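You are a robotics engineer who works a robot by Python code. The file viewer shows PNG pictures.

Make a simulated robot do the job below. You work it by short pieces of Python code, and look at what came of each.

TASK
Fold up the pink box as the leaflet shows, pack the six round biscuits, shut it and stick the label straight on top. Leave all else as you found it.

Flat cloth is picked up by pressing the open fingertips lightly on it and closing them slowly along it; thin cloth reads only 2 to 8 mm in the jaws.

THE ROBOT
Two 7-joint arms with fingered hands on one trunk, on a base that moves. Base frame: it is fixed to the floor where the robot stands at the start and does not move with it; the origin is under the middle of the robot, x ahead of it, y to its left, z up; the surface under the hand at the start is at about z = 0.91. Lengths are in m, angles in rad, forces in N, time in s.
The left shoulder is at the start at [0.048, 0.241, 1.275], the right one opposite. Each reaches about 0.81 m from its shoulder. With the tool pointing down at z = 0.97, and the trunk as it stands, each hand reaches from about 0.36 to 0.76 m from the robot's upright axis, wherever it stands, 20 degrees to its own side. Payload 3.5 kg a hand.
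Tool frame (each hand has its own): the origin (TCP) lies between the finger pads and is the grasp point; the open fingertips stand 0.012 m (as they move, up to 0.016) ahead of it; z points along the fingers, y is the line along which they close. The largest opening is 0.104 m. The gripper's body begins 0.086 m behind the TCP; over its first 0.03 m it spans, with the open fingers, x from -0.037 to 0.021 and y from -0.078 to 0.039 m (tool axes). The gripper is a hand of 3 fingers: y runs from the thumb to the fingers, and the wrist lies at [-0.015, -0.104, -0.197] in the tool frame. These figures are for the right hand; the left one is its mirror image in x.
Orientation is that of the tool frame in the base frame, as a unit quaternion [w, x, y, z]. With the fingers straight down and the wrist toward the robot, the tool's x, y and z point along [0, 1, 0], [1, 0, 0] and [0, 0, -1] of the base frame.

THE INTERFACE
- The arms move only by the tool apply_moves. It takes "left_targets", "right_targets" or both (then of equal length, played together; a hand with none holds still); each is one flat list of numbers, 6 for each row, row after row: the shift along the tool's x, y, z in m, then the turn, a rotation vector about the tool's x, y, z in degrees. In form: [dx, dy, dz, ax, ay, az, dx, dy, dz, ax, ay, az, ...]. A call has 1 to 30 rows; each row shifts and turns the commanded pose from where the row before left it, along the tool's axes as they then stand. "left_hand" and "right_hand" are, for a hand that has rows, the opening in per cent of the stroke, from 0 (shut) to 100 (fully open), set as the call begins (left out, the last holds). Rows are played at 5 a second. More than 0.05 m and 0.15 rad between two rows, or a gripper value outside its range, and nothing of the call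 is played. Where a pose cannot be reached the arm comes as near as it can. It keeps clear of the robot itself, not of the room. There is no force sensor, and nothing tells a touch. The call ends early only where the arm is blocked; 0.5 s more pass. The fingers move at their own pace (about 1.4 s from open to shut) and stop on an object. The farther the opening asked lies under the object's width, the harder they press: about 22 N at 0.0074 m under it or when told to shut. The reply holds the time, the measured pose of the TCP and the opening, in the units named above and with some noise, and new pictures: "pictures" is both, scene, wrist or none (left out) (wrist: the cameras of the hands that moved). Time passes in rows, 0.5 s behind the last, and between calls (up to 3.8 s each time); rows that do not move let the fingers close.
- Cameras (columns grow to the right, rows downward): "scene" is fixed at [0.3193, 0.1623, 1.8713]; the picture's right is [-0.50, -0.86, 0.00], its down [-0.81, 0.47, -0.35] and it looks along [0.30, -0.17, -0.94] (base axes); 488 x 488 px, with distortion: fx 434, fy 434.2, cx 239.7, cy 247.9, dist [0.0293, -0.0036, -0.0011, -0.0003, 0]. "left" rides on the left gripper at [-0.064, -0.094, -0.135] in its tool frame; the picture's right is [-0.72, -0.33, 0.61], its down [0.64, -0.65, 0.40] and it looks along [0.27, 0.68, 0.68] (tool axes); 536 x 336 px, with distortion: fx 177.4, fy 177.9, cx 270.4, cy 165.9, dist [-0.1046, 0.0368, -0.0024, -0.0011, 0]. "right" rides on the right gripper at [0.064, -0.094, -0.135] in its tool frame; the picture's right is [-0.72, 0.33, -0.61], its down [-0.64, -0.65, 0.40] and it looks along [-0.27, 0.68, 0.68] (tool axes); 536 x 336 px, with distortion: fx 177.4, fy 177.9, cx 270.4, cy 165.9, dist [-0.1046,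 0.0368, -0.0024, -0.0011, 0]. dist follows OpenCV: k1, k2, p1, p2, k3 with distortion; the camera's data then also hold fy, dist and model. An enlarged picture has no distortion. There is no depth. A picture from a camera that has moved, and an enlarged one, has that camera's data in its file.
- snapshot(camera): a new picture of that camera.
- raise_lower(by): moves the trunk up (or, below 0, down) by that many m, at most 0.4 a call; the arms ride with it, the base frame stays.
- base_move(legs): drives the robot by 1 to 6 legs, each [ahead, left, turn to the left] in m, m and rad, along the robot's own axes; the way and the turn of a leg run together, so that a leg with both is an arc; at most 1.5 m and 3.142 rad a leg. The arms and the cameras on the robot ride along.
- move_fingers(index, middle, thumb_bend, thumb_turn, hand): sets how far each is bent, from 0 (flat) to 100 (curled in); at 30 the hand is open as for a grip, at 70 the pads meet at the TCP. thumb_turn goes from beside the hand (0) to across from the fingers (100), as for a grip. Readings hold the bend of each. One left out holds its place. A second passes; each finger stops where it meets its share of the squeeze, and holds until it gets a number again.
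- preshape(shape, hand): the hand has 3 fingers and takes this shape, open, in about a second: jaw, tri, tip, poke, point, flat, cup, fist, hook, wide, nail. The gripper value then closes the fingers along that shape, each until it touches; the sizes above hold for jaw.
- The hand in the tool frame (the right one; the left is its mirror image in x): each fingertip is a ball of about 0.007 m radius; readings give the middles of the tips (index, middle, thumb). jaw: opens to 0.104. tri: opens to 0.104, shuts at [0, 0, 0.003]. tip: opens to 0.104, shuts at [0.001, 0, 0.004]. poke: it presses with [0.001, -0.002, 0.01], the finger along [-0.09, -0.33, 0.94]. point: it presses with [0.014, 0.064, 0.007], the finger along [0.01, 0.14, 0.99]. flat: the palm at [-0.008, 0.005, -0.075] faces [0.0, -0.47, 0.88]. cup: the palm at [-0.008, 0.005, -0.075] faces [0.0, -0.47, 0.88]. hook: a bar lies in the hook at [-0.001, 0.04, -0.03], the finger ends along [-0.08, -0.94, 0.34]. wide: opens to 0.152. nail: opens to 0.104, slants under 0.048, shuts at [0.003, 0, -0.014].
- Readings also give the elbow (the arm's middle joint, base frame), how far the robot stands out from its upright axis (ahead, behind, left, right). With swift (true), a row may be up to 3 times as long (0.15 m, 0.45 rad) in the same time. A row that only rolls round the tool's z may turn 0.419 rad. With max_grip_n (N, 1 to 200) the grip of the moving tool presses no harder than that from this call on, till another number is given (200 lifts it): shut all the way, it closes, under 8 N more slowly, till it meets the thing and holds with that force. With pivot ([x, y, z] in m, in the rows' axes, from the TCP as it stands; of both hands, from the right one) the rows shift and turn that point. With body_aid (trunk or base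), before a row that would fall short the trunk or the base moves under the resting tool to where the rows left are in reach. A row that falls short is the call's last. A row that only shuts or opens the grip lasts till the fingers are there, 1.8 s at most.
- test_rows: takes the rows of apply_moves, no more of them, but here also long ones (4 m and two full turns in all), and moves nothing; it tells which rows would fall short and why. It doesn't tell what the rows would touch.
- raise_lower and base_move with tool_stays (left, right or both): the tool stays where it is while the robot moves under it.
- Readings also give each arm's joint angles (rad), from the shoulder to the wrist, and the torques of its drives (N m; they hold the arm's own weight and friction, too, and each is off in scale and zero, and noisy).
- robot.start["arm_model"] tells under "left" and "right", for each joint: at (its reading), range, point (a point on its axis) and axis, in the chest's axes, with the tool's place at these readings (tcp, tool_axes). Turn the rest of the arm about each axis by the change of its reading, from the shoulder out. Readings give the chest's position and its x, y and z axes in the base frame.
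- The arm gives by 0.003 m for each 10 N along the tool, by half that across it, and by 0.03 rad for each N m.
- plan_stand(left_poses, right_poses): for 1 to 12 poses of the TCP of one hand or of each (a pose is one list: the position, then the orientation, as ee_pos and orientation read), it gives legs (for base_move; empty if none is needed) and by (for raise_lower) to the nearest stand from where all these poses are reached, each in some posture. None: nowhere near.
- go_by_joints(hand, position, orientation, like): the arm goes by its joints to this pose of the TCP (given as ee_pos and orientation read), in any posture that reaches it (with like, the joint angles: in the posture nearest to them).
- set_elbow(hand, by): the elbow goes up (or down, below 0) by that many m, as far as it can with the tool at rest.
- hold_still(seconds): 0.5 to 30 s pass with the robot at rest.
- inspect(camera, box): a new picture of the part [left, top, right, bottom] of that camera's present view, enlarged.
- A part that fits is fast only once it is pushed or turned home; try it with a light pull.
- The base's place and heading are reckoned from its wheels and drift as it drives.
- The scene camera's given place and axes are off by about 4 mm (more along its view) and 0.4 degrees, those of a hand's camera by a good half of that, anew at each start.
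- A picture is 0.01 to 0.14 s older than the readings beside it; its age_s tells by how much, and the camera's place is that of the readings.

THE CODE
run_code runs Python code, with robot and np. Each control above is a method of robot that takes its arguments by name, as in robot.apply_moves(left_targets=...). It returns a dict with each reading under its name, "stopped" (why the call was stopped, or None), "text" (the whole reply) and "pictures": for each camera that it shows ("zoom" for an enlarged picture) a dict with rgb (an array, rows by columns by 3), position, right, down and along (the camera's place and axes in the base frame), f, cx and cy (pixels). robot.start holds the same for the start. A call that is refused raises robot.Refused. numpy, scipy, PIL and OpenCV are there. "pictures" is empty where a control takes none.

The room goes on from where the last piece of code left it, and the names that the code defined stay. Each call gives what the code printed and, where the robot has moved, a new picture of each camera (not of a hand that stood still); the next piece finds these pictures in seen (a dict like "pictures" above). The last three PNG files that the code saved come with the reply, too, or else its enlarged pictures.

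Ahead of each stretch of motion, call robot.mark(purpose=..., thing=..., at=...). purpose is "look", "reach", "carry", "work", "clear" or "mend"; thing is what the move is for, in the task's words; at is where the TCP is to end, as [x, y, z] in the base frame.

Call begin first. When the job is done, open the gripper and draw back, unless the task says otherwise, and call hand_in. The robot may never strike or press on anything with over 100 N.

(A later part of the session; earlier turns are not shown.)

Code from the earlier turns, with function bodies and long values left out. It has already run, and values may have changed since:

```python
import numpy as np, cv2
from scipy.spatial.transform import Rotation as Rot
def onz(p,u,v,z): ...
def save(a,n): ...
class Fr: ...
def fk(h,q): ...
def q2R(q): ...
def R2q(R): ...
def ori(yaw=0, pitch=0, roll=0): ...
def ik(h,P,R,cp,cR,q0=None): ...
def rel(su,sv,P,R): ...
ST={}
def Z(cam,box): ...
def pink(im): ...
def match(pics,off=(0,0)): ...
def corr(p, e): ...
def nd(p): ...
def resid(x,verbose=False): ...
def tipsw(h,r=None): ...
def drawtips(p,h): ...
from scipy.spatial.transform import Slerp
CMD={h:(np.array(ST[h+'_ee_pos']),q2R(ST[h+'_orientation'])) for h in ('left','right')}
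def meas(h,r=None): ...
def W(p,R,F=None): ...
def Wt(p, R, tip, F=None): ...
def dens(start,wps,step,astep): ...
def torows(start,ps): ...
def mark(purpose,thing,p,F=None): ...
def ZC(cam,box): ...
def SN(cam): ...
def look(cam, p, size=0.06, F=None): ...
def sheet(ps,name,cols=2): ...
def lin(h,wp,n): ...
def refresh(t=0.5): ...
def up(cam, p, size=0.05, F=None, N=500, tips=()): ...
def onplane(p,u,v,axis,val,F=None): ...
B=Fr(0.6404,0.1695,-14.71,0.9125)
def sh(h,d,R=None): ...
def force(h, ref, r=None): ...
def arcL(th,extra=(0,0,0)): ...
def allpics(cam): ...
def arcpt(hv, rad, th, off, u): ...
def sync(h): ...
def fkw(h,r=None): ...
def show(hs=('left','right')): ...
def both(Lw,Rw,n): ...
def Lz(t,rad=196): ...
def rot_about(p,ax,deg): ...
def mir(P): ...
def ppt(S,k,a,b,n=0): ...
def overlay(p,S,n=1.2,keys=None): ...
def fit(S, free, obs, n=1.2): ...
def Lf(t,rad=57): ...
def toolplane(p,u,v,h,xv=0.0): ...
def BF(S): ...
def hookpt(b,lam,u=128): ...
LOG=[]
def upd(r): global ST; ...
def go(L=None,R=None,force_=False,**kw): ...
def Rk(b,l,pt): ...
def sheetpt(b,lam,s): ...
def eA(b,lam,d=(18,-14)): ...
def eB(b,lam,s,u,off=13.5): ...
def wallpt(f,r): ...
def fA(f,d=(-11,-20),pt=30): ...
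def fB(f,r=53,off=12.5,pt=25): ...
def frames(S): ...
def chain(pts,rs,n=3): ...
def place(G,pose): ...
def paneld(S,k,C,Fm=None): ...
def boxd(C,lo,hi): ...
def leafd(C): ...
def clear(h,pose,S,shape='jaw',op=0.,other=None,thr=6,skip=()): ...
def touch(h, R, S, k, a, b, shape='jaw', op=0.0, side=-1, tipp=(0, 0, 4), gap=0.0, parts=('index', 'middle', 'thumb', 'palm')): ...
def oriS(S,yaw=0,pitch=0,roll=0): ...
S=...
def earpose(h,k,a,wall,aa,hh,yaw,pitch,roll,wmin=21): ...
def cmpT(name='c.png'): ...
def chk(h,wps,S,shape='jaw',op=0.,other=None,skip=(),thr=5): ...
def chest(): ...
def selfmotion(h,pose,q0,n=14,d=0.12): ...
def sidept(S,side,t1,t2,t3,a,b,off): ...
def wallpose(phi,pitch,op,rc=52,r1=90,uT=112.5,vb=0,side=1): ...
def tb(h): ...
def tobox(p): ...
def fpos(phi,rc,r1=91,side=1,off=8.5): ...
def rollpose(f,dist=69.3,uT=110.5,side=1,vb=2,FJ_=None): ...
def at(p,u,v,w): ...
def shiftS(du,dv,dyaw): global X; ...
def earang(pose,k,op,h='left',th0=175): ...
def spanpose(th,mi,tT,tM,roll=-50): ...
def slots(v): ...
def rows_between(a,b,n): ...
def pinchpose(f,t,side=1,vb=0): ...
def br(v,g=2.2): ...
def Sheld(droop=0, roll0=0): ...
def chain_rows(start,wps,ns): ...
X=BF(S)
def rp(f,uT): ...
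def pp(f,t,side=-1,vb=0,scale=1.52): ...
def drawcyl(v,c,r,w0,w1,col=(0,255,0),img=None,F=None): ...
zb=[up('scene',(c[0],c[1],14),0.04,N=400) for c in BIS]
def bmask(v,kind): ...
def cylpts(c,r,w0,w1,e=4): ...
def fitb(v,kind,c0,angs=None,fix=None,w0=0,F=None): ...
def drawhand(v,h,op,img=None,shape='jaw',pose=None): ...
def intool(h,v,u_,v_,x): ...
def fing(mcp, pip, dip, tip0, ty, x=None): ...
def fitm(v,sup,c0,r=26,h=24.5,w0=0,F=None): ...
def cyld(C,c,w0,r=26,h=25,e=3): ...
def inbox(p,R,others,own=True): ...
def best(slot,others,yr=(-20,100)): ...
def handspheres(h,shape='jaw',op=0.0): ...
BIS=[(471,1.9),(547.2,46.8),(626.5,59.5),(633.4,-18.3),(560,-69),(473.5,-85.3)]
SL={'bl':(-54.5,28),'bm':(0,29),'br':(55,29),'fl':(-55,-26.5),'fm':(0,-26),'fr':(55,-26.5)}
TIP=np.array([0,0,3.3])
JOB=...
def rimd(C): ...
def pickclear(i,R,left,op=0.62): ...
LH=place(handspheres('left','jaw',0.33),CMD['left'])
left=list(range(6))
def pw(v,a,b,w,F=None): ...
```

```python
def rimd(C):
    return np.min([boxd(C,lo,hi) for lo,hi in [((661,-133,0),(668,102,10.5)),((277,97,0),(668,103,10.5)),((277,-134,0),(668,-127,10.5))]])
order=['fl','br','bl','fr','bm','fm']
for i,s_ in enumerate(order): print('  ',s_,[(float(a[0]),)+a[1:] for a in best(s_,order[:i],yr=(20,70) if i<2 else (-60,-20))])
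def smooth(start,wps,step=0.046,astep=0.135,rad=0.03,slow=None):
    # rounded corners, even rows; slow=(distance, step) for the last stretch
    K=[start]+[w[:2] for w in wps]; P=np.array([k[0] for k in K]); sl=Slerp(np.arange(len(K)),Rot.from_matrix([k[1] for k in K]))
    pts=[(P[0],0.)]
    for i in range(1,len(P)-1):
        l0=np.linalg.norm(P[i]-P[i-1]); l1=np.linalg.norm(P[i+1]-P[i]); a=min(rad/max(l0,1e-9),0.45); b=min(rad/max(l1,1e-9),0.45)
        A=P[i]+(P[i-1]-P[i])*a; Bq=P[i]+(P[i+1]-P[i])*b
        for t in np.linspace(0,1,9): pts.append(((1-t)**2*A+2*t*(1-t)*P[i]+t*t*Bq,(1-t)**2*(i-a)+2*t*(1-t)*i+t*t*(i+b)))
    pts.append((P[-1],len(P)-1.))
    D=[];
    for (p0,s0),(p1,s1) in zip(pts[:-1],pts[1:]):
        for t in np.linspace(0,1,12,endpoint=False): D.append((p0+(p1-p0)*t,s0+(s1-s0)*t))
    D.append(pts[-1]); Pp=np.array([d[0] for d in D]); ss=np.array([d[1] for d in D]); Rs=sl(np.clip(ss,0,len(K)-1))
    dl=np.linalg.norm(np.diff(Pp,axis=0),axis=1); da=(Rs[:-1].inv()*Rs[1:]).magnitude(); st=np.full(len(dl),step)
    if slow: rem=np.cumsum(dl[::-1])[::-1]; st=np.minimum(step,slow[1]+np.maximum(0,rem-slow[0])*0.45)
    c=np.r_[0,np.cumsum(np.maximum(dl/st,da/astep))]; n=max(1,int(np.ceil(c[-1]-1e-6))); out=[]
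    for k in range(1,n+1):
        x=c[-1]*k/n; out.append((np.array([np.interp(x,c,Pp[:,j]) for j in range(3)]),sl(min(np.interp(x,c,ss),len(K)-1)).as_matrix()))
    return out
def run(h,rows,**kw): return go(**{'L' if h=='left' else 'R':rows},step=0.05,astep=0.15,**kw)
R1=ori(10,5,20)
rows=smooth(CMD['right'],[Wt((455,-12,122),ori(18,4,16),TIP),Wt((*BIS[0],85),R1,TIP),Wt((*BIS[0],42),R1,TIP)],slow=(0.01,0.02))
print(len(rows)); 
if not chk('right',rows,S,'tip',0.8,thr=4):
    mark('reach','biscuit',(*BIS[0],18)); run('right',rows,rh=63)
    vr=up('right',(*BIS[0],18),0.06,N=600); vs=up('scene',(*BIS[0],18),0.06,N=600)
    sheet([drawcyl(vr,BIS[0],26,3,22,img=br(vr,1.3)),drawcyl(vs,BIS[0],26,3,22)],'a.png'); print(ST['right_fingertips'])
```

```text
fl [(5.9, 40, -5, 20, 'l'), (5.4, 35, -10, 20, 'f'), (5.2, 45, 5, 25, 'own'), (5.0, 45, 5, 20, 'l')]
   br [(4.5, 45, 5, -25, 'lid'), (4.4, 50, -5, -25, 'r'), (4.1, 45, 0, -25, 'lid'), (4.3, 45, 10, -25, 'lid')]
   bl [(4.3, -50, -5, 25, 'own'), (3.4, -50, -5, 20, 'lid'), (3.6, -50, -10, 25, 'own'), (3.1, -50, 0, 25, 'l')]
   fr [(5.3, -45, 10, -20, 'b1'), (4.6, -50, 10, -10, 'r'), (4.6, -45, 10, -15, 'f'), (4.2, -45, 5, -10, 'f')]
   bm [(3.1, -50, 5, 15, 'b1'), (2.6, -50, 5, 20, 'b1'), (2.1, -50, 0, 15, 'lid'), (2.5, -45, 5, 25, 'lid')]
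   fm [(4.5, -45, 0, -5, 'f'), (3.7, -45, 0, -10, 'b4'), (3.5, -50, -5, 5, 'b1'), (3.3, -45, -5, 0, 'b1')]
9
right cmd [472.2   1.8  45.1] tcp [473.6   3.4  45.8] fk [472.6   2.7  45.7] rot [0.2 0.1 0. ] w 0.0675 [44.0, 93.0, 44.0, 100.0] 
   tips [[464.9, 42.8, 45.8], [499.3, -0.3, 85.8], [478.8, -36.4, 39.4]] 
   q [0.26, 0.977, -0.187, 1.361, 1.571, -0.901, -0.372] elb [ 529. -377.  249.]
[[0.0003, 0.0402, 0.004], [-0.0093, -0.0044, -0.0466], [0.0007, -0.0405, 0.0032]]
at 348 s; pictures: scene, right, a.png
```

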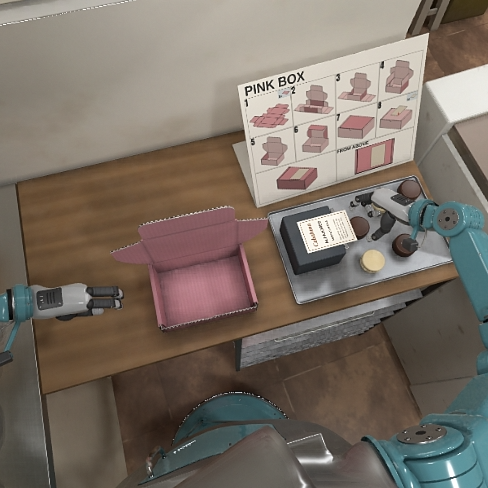

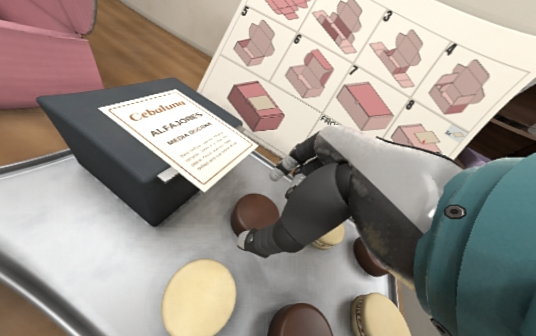

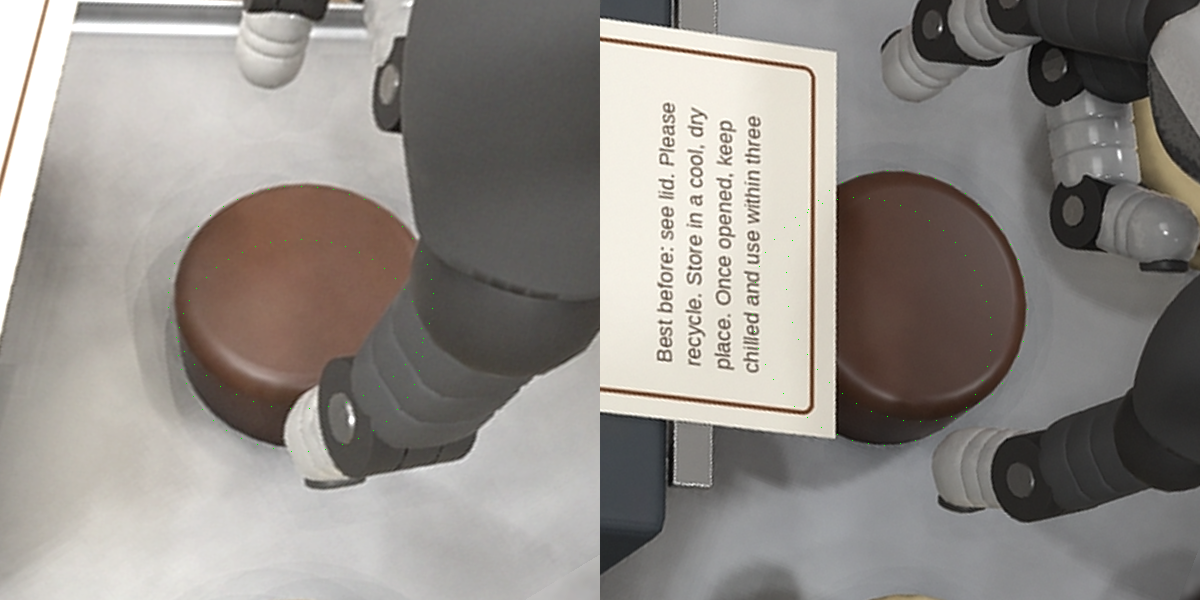

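```python
lblR=up('right',(400,-7,77),0.075,N=900); lblS=up('scene',(380,-7,77),0.08,N=900)
OFF=np.array([-0.8,-1.2,-0.8])
def grab(h='right',n=5):
    r=upd(robot.apply_moves(**{h+'_targets':[0]*6,h+'_hand':0.0},max_grip_n=n)); print('grip',r[h+'_grip_width'],r[h+'_bend'],r[h+'_fingertips'],r['clock'])
run('right',smooth(CMD['right'],[Wt(np.array([*BIS[0],15])+OFF,R1,TIP)],step=0.015))
grab()
vr=up('right',(*BIS[0],18),0.06,N=600); vs=up('scene',(*BIS[0],18),0.06,N=600)
sheet([drawcyl(vr,BIS[0],26,3,22,img=br(vr,1.3)),drawcyl(vs,BIS[0],26,3,22)],'a.png')
```

```text
right cmd [471.4   0.6  17.3] tcp [471.1   1.5  18.5] fk [471.5   1.1  17.8] rot [-0.  -0.1  0.1] w 0.0675 [44.0, 93.0, 44.0, 100.0] 
   tips [[462.3, 40.9, 18.3], [496.7, -2.0, 58.6], [476.4, -38.3, 12.2]] 
   q [0.265, 0.944, -0.227, 1.297, 1.592, -0.86, -0.442] elb [ 521. -376.  239.]
grip 0.0437 [53.0, 96.0, 52.0, 100.0] [[-0.0001, 0.0282, 0.0036], [-0.0088, -0.0037, -0.0525], [0.0, -0.0316, 0.0033]] 350.8
at 351 s; pictures: scene, right, a.png
```

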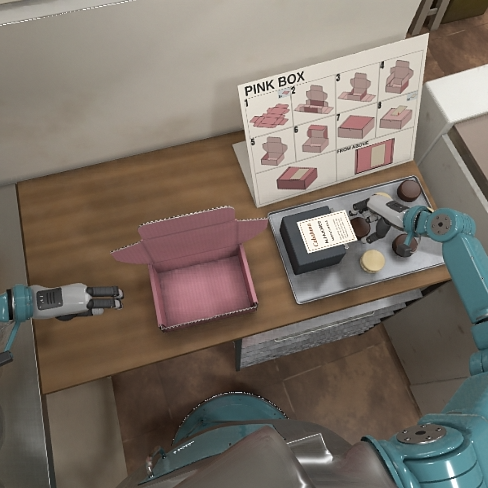

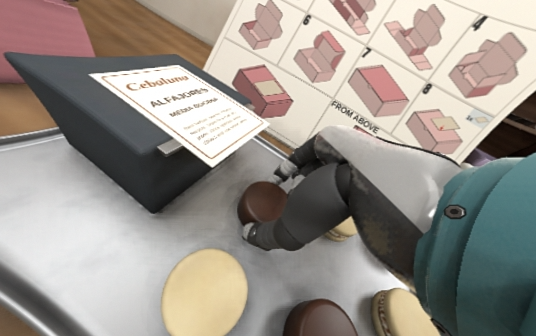

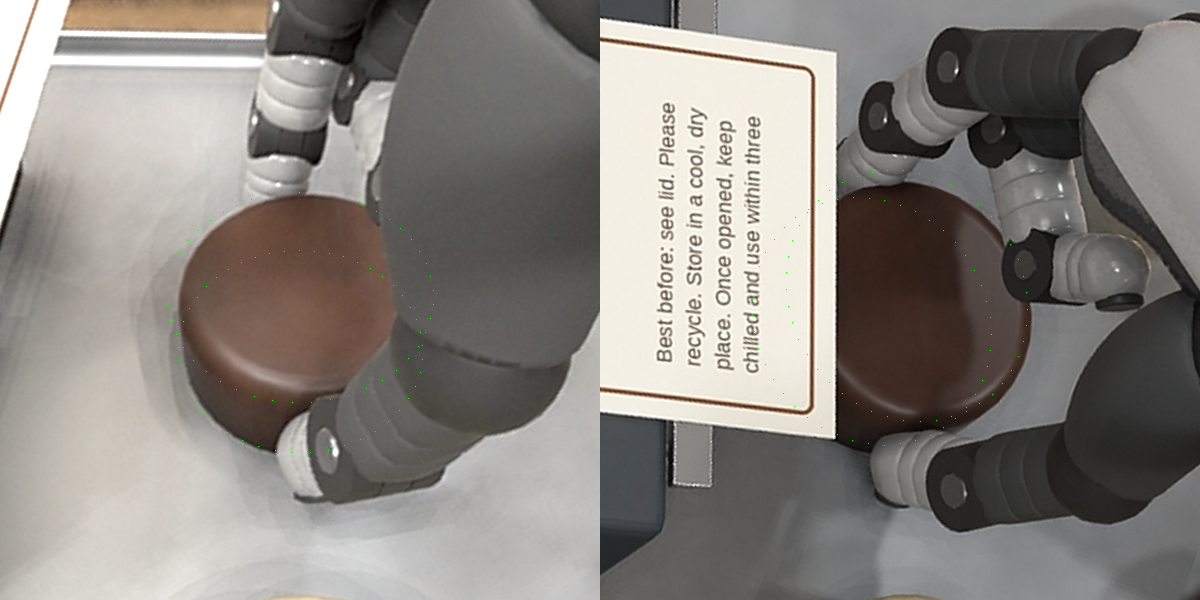

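```python
Rp=ori(45,5,20)
rows=smooth(CMD['right'],[Wt((474,-2,70),R1,TIP),Wt((470,-15,122),R1,TIP),Wt((270,-80,122),ori(30,5,20),TIP),Wt((-46,-20,112),Rp,TIP,X),Wt((-48,-20,50),Rp,TIP,X)],slow=(0.02,0.022),rad=0.025)
print(len(rows))
if not chk('right',rows,S,'tip',0.45,thr=4,other=LH):
    mark('carry','biscuit',(*SL['fl'],18),X); run('right',rows); print(ST['right_fingertips'])
    pr=X.b(meas('right')[0])*1000
    vr=up('right',pr,0.075,X,N=700); vs=up('scene',pr,0.075,X,N=700); c=np.array([-48,-20])
    sheet([drawcyl(vr,c,26,38,57,img=br(vr,1.3),F=X),drawcyl(vs,c,26,38,57,F=X)],'a.png')
```

```text
14
[385.  58.  29.] ['thumb-tray 2']
at 351 s; pictures: none, as the robot has not moved
```

```python
def chk(h,wps,S,shape='jaw',op=0.,other=None,skip=(),thr=5,ign=('tray',)):
    bad=False
    for w_ in dens(CMD[h],wps,0.015,0.15):
        c=[a for a in clear(h,w_,S,shape,op,other=other,skip=skip,thr=thr) if not any(k in a for k in ign)]
        if c: print(np.round(X.b(w_[0])*1000),c); bad=True
    return bad
if not chk('right',rows,S,'tip',0.45,thr=4,other=LH):
    mark('carry','biscuit',(*SL['fl'],18),X); run('right',rows); print(ST['right_fingertips'])
    pr=X.b(meas('right')[0])*1000
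    vr=up('right',pr,0.075,X,N=700); vs=up('scene',pr,0.075,X,N=700); c=np.array([-48,-20])
    sheet([drawcyl(vr,c,26,38,57,img=br(vr,1.3),F=X),drawcyl(vs,c,26,38,57,F=X)],'a.png')
```

```text
right cmd [ 38.  -66.3  53.1] tcp [ 37.3 -67.2  54.4] fk [ 36.6 -67.3  54.9] rot [-0.2 -0.1  0.1] w 0.0437 [54.0, 100.0, 52.0, 100.0] 
   tips [[16.9, -47.5, 53.4], [63.1, -53.6, 104.4], [58.0, -90.6, 48.7]] 
   q [0.565, 0.41, -0.838, 1.822, 0.873, -1.065, 0.22] elb [ 383. -281.  171.]
[[-0.0001, 0.0282, 0.0036], [-0.0091, -0.0037, -0.0571], [0.0, -0.0316, 0.0033]]
at 354 s; pictures: scene, right, a.png
```

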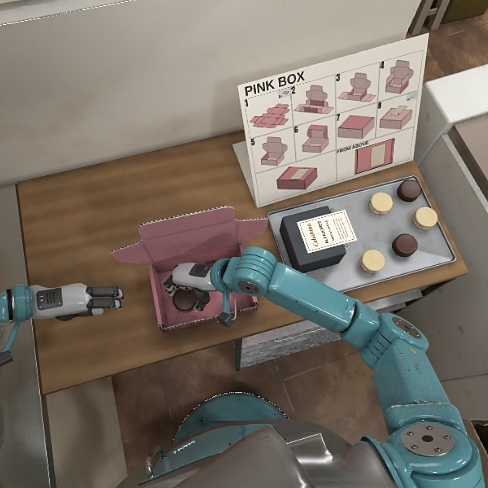

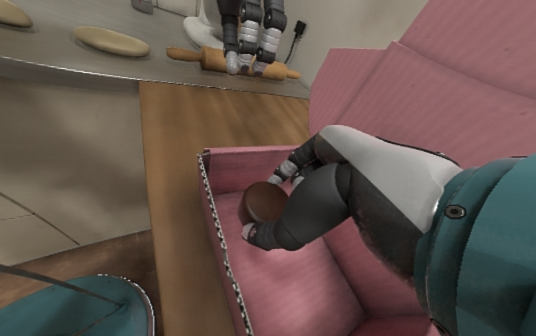

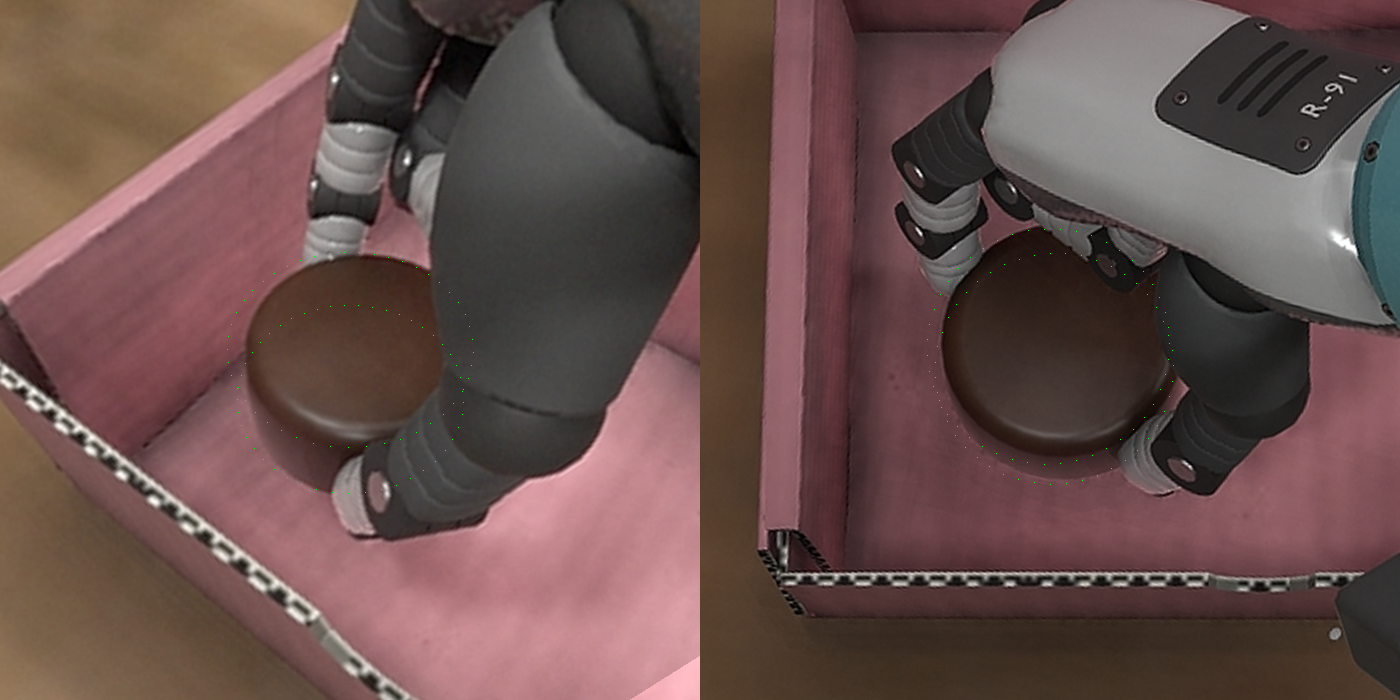

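```python
def release(h='right',v=51):
    r=upd(robot.apply_moves(**{h+'_targets':[0]*12,h+'_hand':float(v)})); print('open',r[h+'_grip_width'],r[h+'_fingertips'],r['clock'])
run('right',smooth(CMD['right'],[Wt((-55,-26.5,26),Rp,TIP,X),Wt((-55.5,-27,14),Rp,TIP,X)],step=0.022,slow=(0.006,0.007)))
release()
vs=up('scene',(-50,-20,20),0.075,X,N=700); vr=up('right',(-55,-27,20),0.075,X,N=700)
sheet([drawcyl(vr,(-55,-27),25.5,4,23,img=br(vr,1.3),F=X),drawcyl(vs,(-55,-27),25.5,4,23,F=X)],'a.png')
```

```text
right cmd [ 30.3 -73.1  17.1] tcp [ 29.5 -73.2  18.1] fk [ 31.  -73.7  18.9] rot [-0.2 -0.  -0.2] w 0.0437 [54.0, 100.0, 52.0, 100.0] 
   tips [[9.1, -53.4, 17.1], [55.4, -59.7, 68.1], [50.1, -96.7, 12.3]] 
   q [0.513, 0.391, -0.867, 1.756, 0.834, -0.983, 0.178] elb [ 378. -293.  163.]
open 0.0533 [[-0.0002, 0.0341, 0.0037], [-0.0089, -0.0035, -0.0491], [0.0004, -0.0352, 0.0034]] 356.5
at 357 s; pictures: scene, right, a.png
```

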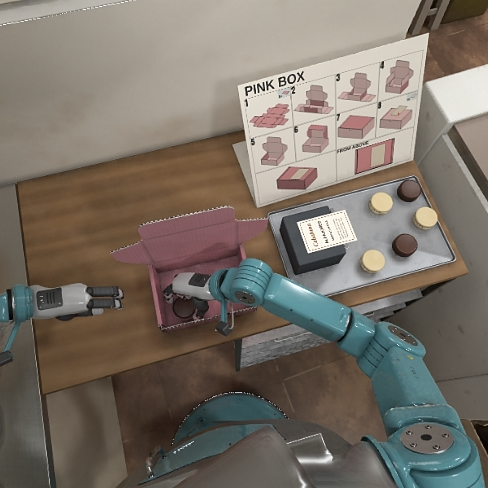

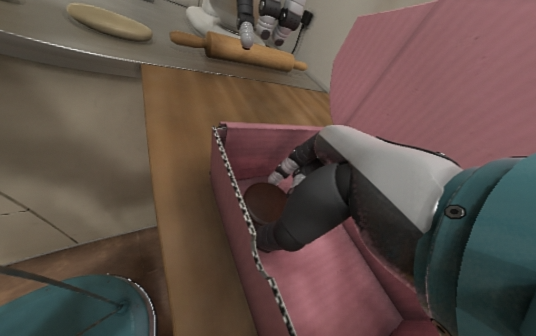

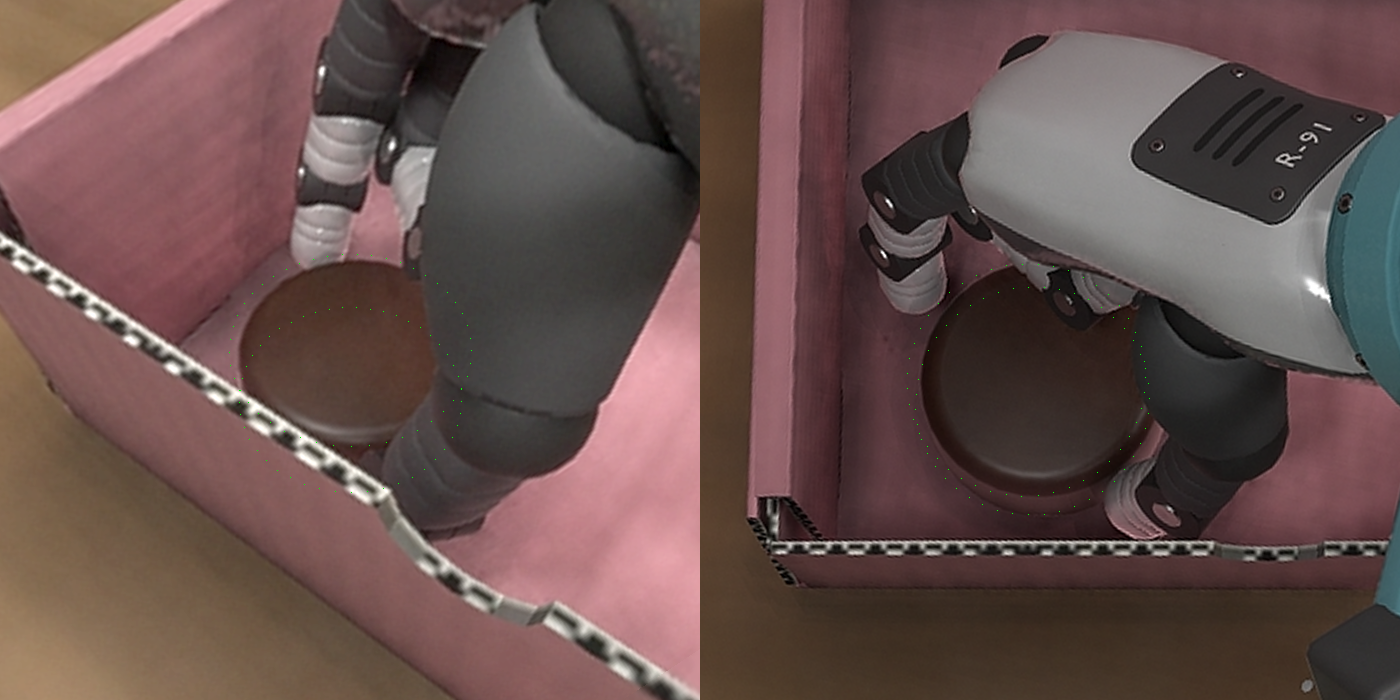

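```python
PLACED={'fl':(-55,-27.5)}
def fetch(i,Rk,rh=55,test=False):
    p0,R0=CMD['right']; pb=X.b(p0)*1000; Rb=X.R.T@R0; c=np.array(BIS[i],float)
    mid=Slerp([0,1],Rot.from_matrix([B.R.T@R0,Rk]))
    ex=pb[:2]*np.array([0.85,0.6])+[0,-6]
    wps=[W((pb[0],pb[1],pb[2]+20),Rb,X),W((*ex,108),Rb,X),W((270,-82,124),mid(0.4).as_matrix()),W((c[0]-22,c[1]-6,120 if c[0]<500 else 108),mid(0.93).as_matrix()),Wt((*c,65),Rk,TIP),Wt(np.array([*c,15])+OFF,Rk,TIP)]
    rows=smooth(CMD['right'],wps,slow=(0.012,0.012),rad=0.03); print(len(rows),'rows')
    if chk('right',rows,S,'tip',0.55,thr=2.5,other=LH) or test: return
    mark('reach','biscuit',(*c,18)); run('right',rows,rh=rh); return True
R2=ori(50,0,-24)
if fetch(1,R2):
    vr=up('right',(*BIS[1],18),0.06,N=600); vs=up('scene',(*BIS[1],18),0.06,N=600)
    sheet([drawcyl(vr,BIS[1],26,3,22,img=br(vr,1.3)),drawcyl(vs,BIS[1],26,3,22)],'a.png')
```

```text
18 rows
right cmd [545.5  44.6  17.2] tcp [544.8  43.5  19.2] fk [543.7  43.2  19. ] rot [ 0.  -0.2 -0.1] w 0.0572 [48.0, 93.0, 48.0, 100.0] 
   tips [[518.4, 67.0, 15.8], [540.4, 32.8, 65.6], [574.3, 21.9, 16.4]] 
   q [0.464, 0.979, -0.421, 1.182, 1.511, -0.791, -1.346] elb [ 525. -347.  259.]
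at 361 s; pictures: scene, right, a.png
```

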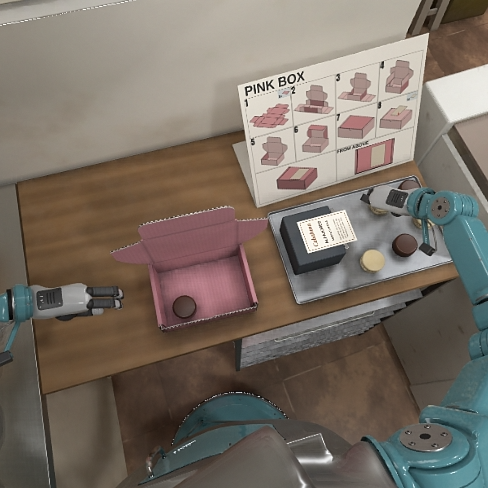

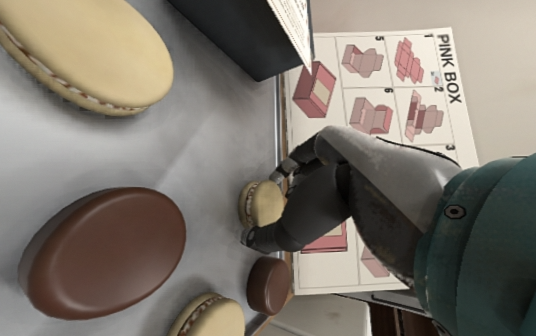

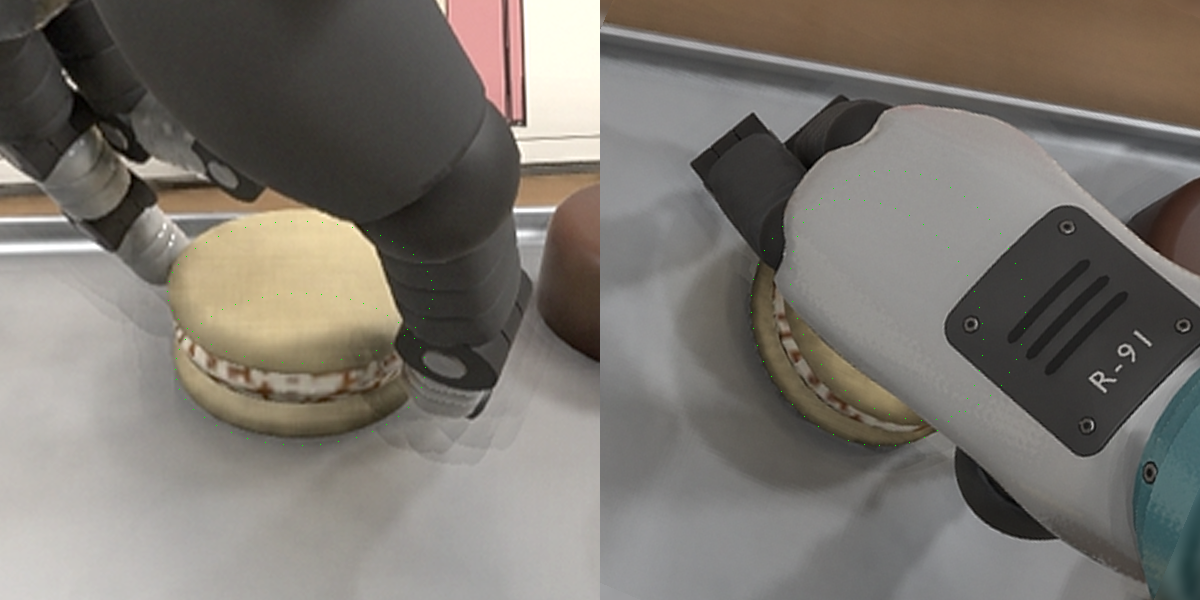

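```python
OFF=np.array([0,0,-1.2])
def grab(i,h='right',n=5):
    t=B.b(tipsw(h))*1000; m=(t[0]+t[2])/2; d=np.r_[np.array(BIS[i])-m[:2],0]
    rows=[sh(h,d)]*2 if np.linalg.norm(d)>1.5 else [CMD[h]]
    r=upd(robot.apply_moves(**{h+'_targets':torows(CMD[h],rows),h+'_hand':0.0},max_grip_n=n)); CMD[h]=rows[-1]
    t=B.b(tipsw(h))*1000; print('corr',np.round(d,1),'grip',r[h+'_grip_width'],r[h+'_fingertips'],'mid',np.round((t[0]+t[2])/2,1),r['clock'])
grab(1)
def boxview(N=800):
    v=up('scene',(0,0,30),0.125,X,N=N); I=overlay({**v,'rgb':br(v,1.3)},S,keys=['f','b','r2','l2'])
    for k,c in PLACED.items(): I=drawcyl(v,c,25.5,22,22,img=I,F=X)
    return I
vr=up('right',(*BIS[1],18),0.06,N=800)
sheet([boxview(),drawcyl(vr,BIS[1],26,3,22,img=br(vr,1.3))],'a.png')
```

```text
corr [0.9 2.4 0. ] grip 0.0477 [[0.0003, 0.031, 0.0041], [-0.0095, -0.0037, -0.0489], [0.0005, -0.0314, 0.0028]] mid [546.1  47.2  15.2] 361.5
at 362 s; pictures: scene, right, a.png
```

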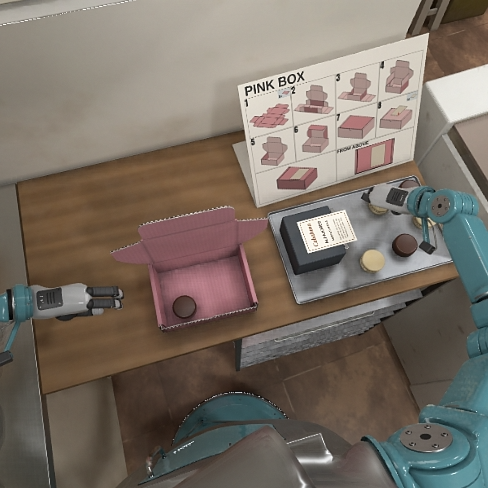

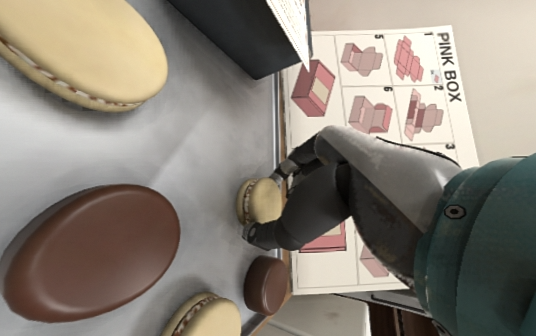

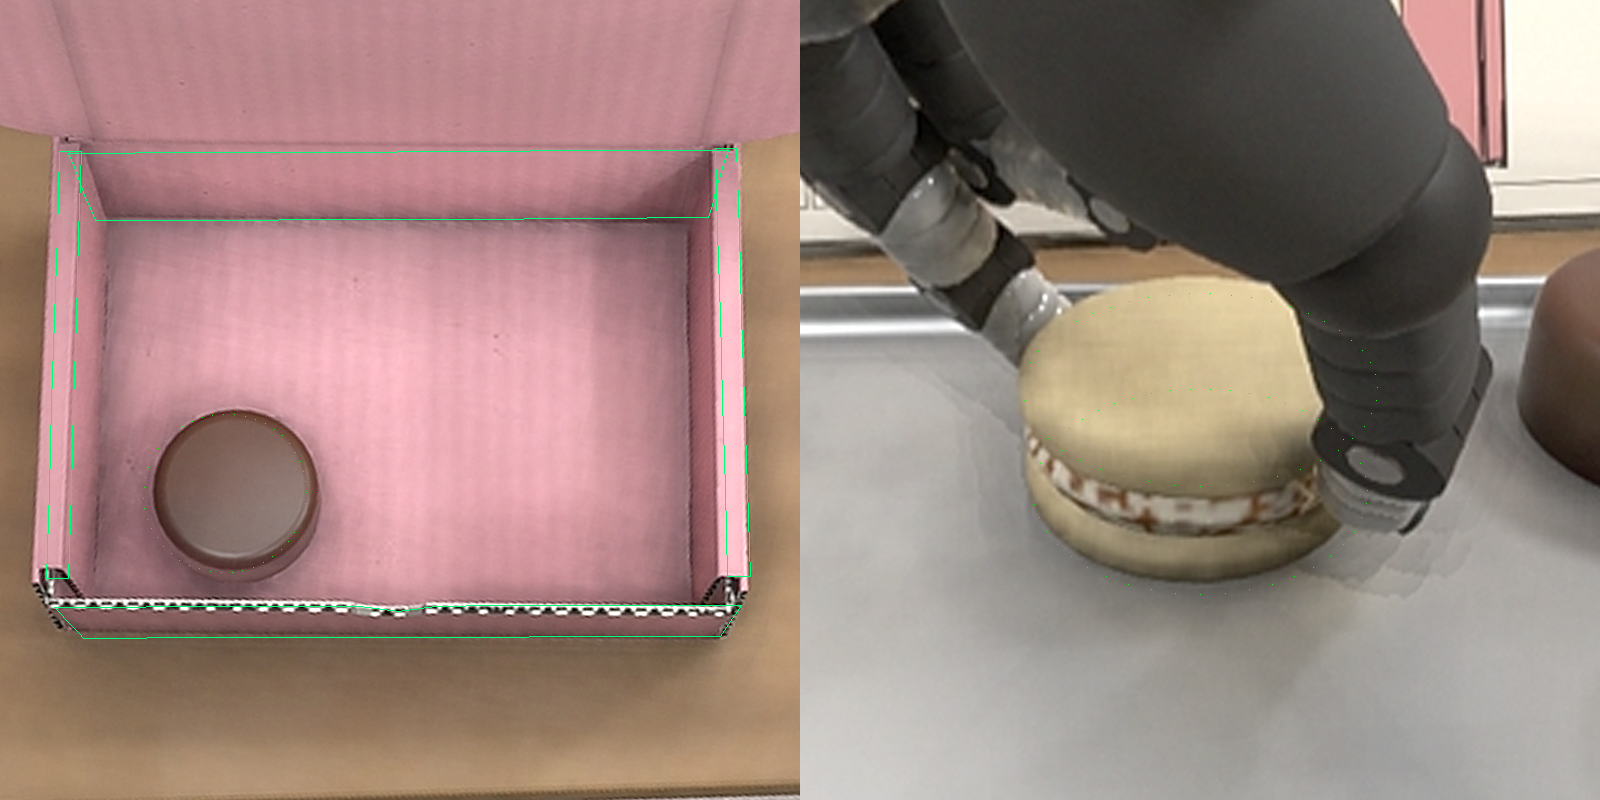

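```python
shiftS(-1.3,0,-0.5); PLACED={'fl':(-52.5,-27)}
def deliver(c,Rp,w=13.6,test=False,rel=True,inw=(0.88,0.72)):
    p0,R0=CMD['right']; pb=B.b(p0)*1000; Rb=B.R.T@R0; c=np.array(c,float)
    mid=Slerp([0,1],Rot.from_matrix([Rb,B.R.T@X.R@Rp])); ex=c*np.array(inw)+[0,-3]
    wps=[W((pb[0],pb[1],62),Rb),W((pb[0]-22,pb[1]-12,122 if pb[0]<500 else 112),mid(0.05).as_matrix()),W((290,-85,126),mid(0.65).as_matrix()),Wt((*ex,110),Rp,TIP,X),Wt((*(c+(ex-c)*0.25),48),Rp,TIP,X),Wt((*c,38),Rp,TIP,X),Wt((*c,w),Rp,TIP,X)]
    rows=smooth(CMD['right'],wps,slow=(0.006,0.007),rad=0.025); print(len(rows),'rows')
    if chk('right',rows,S,'tip',0.48,thr=2.5,other=LH) or test: return
    mark('carry','biscuit',(*c,w+3),X); run('right',rows); print(ST['right_grip_width'],tb('right'))
    if rel: release(v=55)
    return True
def placeview(c):
    vs=up('scene',(c[0]*0.7,c[1]*0.7,20),0.085,X,N=700); vr=up('right',(*c,20),0.075,X,N=700)
    sheet([drawcyl(vr,c,25.5,4,23,img=br(vr,1.4),F=X),drawcyl(vs,c,25.5,4,23,img=br(vs,1.3),F=X)],'a.png')
if deliver((55,29),ori(48,0,-24)): placeview((55,29))
```

```text
{'u': np.float64(84.2), 'v': np.float64(-48.1), 'b': 92.5, 'yaw': -2.0, 'f': 86, 'lid': -3, 'tuck': 0, 'lr': 0, 'w': 0.5, 'br': 90, 'fr': 90, 'r1': 90, 'r2': 90, 'r3': 90, 'fl': 90, 'bl': 90, 'l1': 90, 'l2': 90, 'l3': 90}
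17 rows
right cmd [139.2 -22.   16.6] tcp [139.2 -23.1  23.4] fk [138.7 -23.1  22.6] rot [ 0.5  0.  -0. ] w 0.0467 [52.0, 99.0, 51.0, 100.0] 
   tips [[119.2, -0.7, 20.7], [131.5, -36.2, 78.2], [163.8, -43.3, 21.3]] 
   q [0.473, 0.445, -0.908, 1.944, 0.134, -1.23, 0.079] elb [ 393. -309.  164.]
0.0467 [[33.3, 48.6, 20.7], [46.8, 13.6, 78.2], [79.4, 7.6, 21.3]]
open 0.0558 [[-0.0003, 0.0343, 0.0043], [-0.0086, -0.0045, -0.0483], [-0.0003, -0.0363, 0.0031]] 367.0
at 367 s; pictures: scene, right, a.png
```

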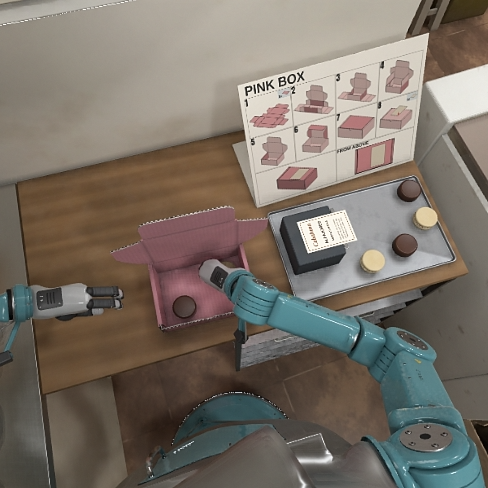

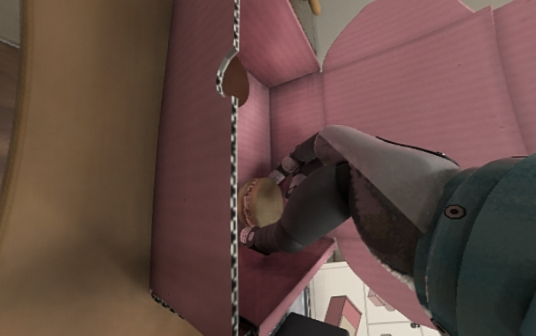

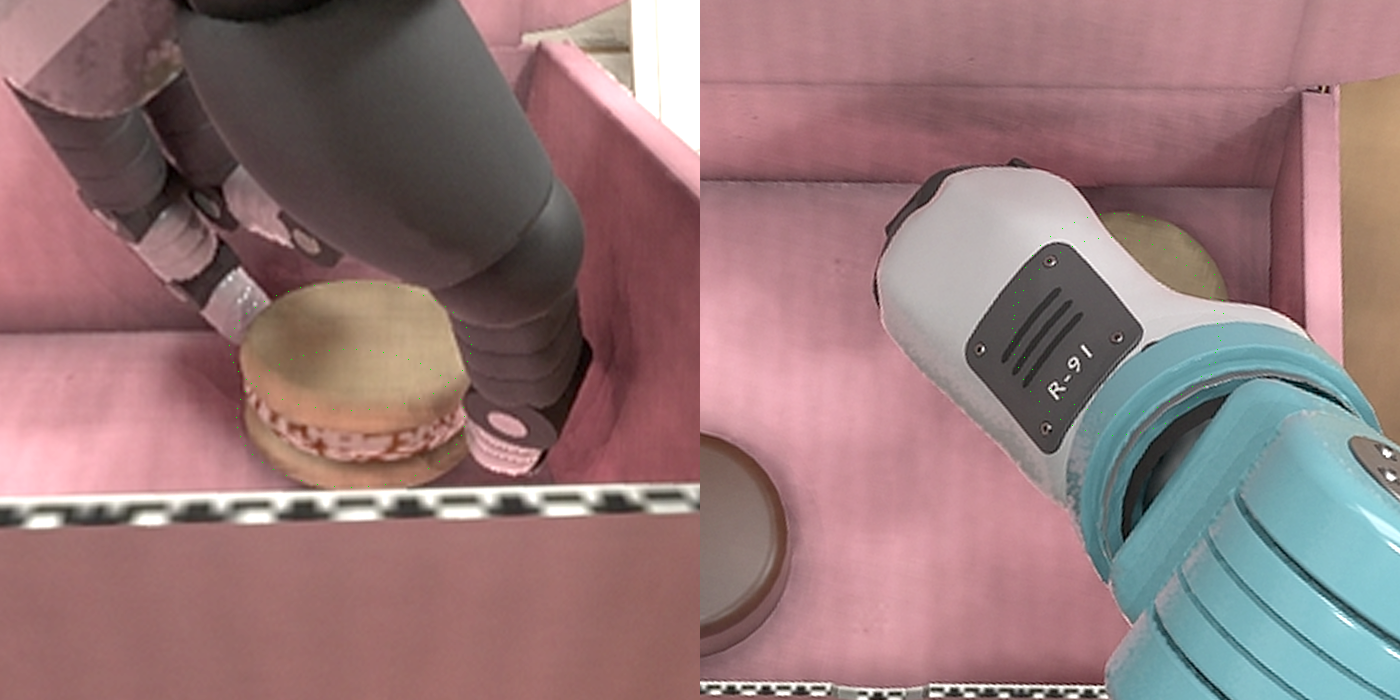

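```python
show(('right',)); print(tb('right'))
print(LOG[-2]['right_joint torques'],LOG[-1]['right_joint torques'],LOG[-2]['right_joint angles'],LOG[-2]['clock'],LOG[-3]['clock'])
print(force('right',LOG[-1],LOG[-2]))
H=place(handspheres('right','tip',0.55),meas('right'))
print(clear('right',meas('right'),S,'tip',0.55,thr=14))
vl=up('left',(60,-10,80),0.12,X,N=800); save(br(vl,1.6),'a.png')
```

```text
right cmd [139.2 -22.   16.6] tcp [140.  -22.9  18.7] fk [140.4 -23.5  18.3] rot [ 0.2 -0.2  0. ] w 0.0558 [48.0, 93.0, 49.0, 100.0] 
   tips [[116.7, 2.4, 14.9], [134.9, -34.7, 66.3], [167.2, -47.0, 16.0]] 
   q [0.469, 0.447, -0.909, 1.937, 0.134, -1.225, 0.079] elb [ 393. -308.  157.]
[[30.8, 51.6, 14.9], [50.2, 15.2, 66.3], [82.9, 4.0, 16.0]]
[7.18, 1.63, 2.19, 1.64, 0.02, 0.04, 0.17] [10.88, 0.13, 3.07, 3.7, -0.28, 0.29, 0.08] [0.473, 0.445, -0.908, 1.944, 0.134, -1.23, 0.079] 365.4 361.5
[ 0.7 -2.3  7.5]
['index-base 7', 'index-b 9', 'index-table 10', 'middle-b 10', 'thumb-base 8', 'thumb-fr 11', 'thumb-br 11', 'thumb-r1 13', 'thumb-r3 4', 'thumb-table 11']
at 367 s; pictures: a.png
```

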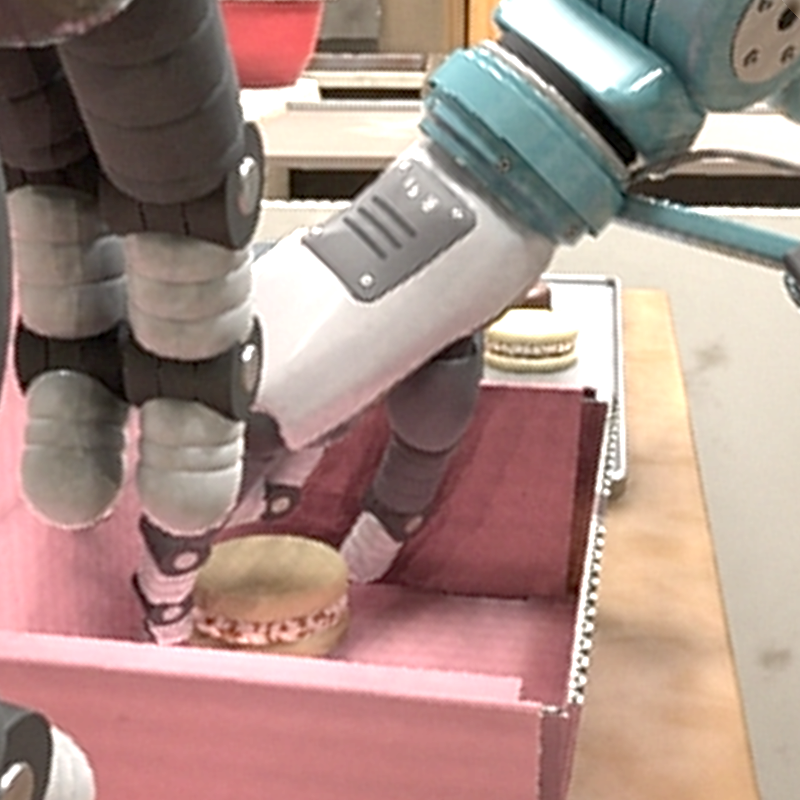

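```python
PLACED['br']=(55,29)
R3=ori(-48,-3,25)
print(pickclear(5,R3,[2,3,4,5],op=0.55))
if fetch(5,R3,rh=None):
    vr=up('right',(*BIS[5],18),0.06,N=800)
    sheet([boxview(),drawcyl(vr,BIS[5],26,3,22,img=br(vr,1.3))],'a.png')
```

```text
{'rim': 12, 'b4': 16}
20 rows
right cmd [474.5 -86.2  16.8] tcp [473.9 -85.4  19.2] fk [474.6 -87.4  18.7] rot [ 0.2 -0.2  0.1] w 0.0558 [48.0, 93.0, 49.0, 100.0] 
   tips [[498.1, -61.4, 13.5], [491.1, -107.9, 58.6], [446.2, -109.0, 18.0]] 
   q [-0.284, 0.499, 0.347, 2.019, 0.412, -1.091, 0.949] elb [ 434. -503.  158.]
at 372 s; pictures: scene, right, a.png
```

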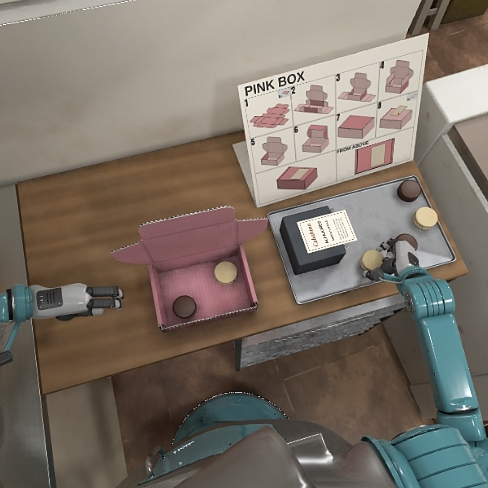

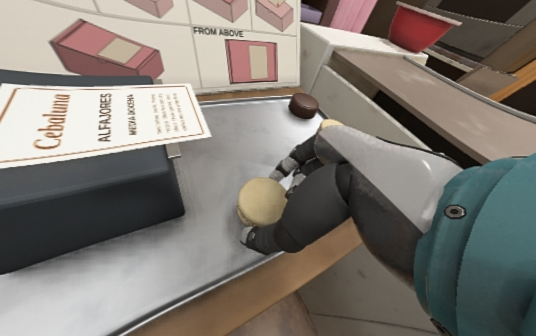

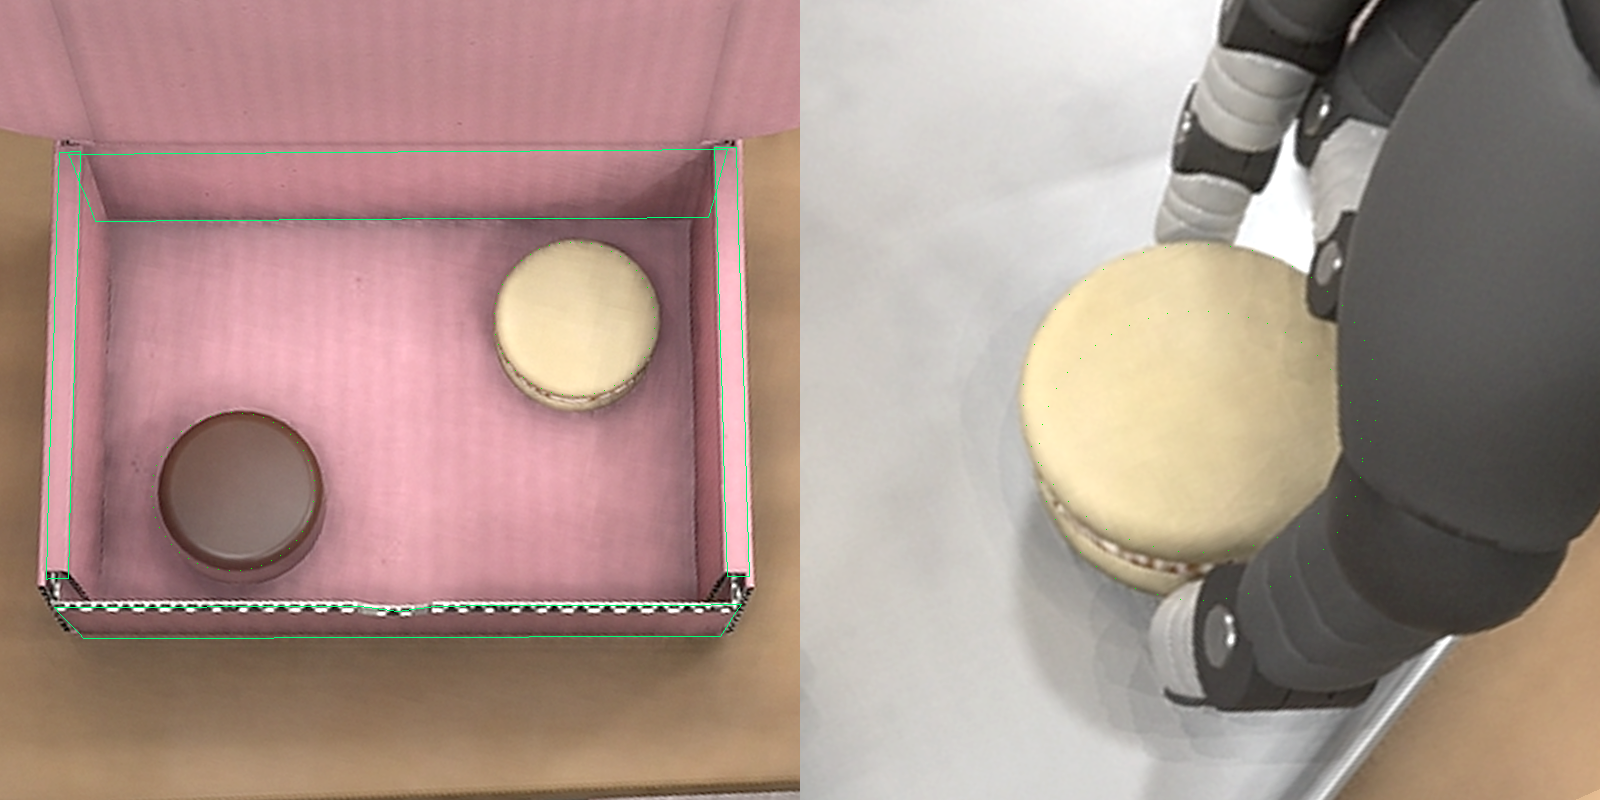

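```python
PLACED['fl']=(-51,-27)
grab(5)
if deliver((-54.5,28.5),ori(-48,-3,25),w=15,rel=False):
    vs=up('scene',(-40,20,20),0.085,X,N=700); vr=up('right',(-54.5,28.5,20),0.075,X,N=700); c=(-54.5,28.5)
    sheet([drawcyl(vr,c,25.5,4,23,img=br(vr,1.4),F=X),drawcyl(vs,c,25.5,4,23,img=br(vs,1.3),F=X)],'a.png')
```

```text
corr [ 1.3 -0.1  0. ] grip 0.046 [[-0.0005, 0.03, 0.0038], [-0.0094, -0.0034, -0.0501], [0.0005, -0.0318, 0.0026]] mid [472.2 -85.5  16.5] 372.5
17 rows
right cmd [ 31.7 -18.7  18. ] tcp [ 31.8 -18.4  19.7] fk [ 32.  -18.9  19.2] rot [0.1 0.1 0.1] w 0.0472 [52.0, 99.0, 51.0, 100.0] 
   tips [[53.2, 2.9, 14.8], [50.9, -44.6, 67.0], [6.4, -37.8, 19.2]] 
   q [0.471, -0.009, -0.99, 1.628, -0.347, -1.662, 1.939] elb [ 255. -302.  141.]
0.0472 [[-32.8, 49.9, 14.8], [-33.4, 2.3, 67.0], [-78.1, 7.6, 19.2]]
at 376 s; pictures: scene, right, a.png
```

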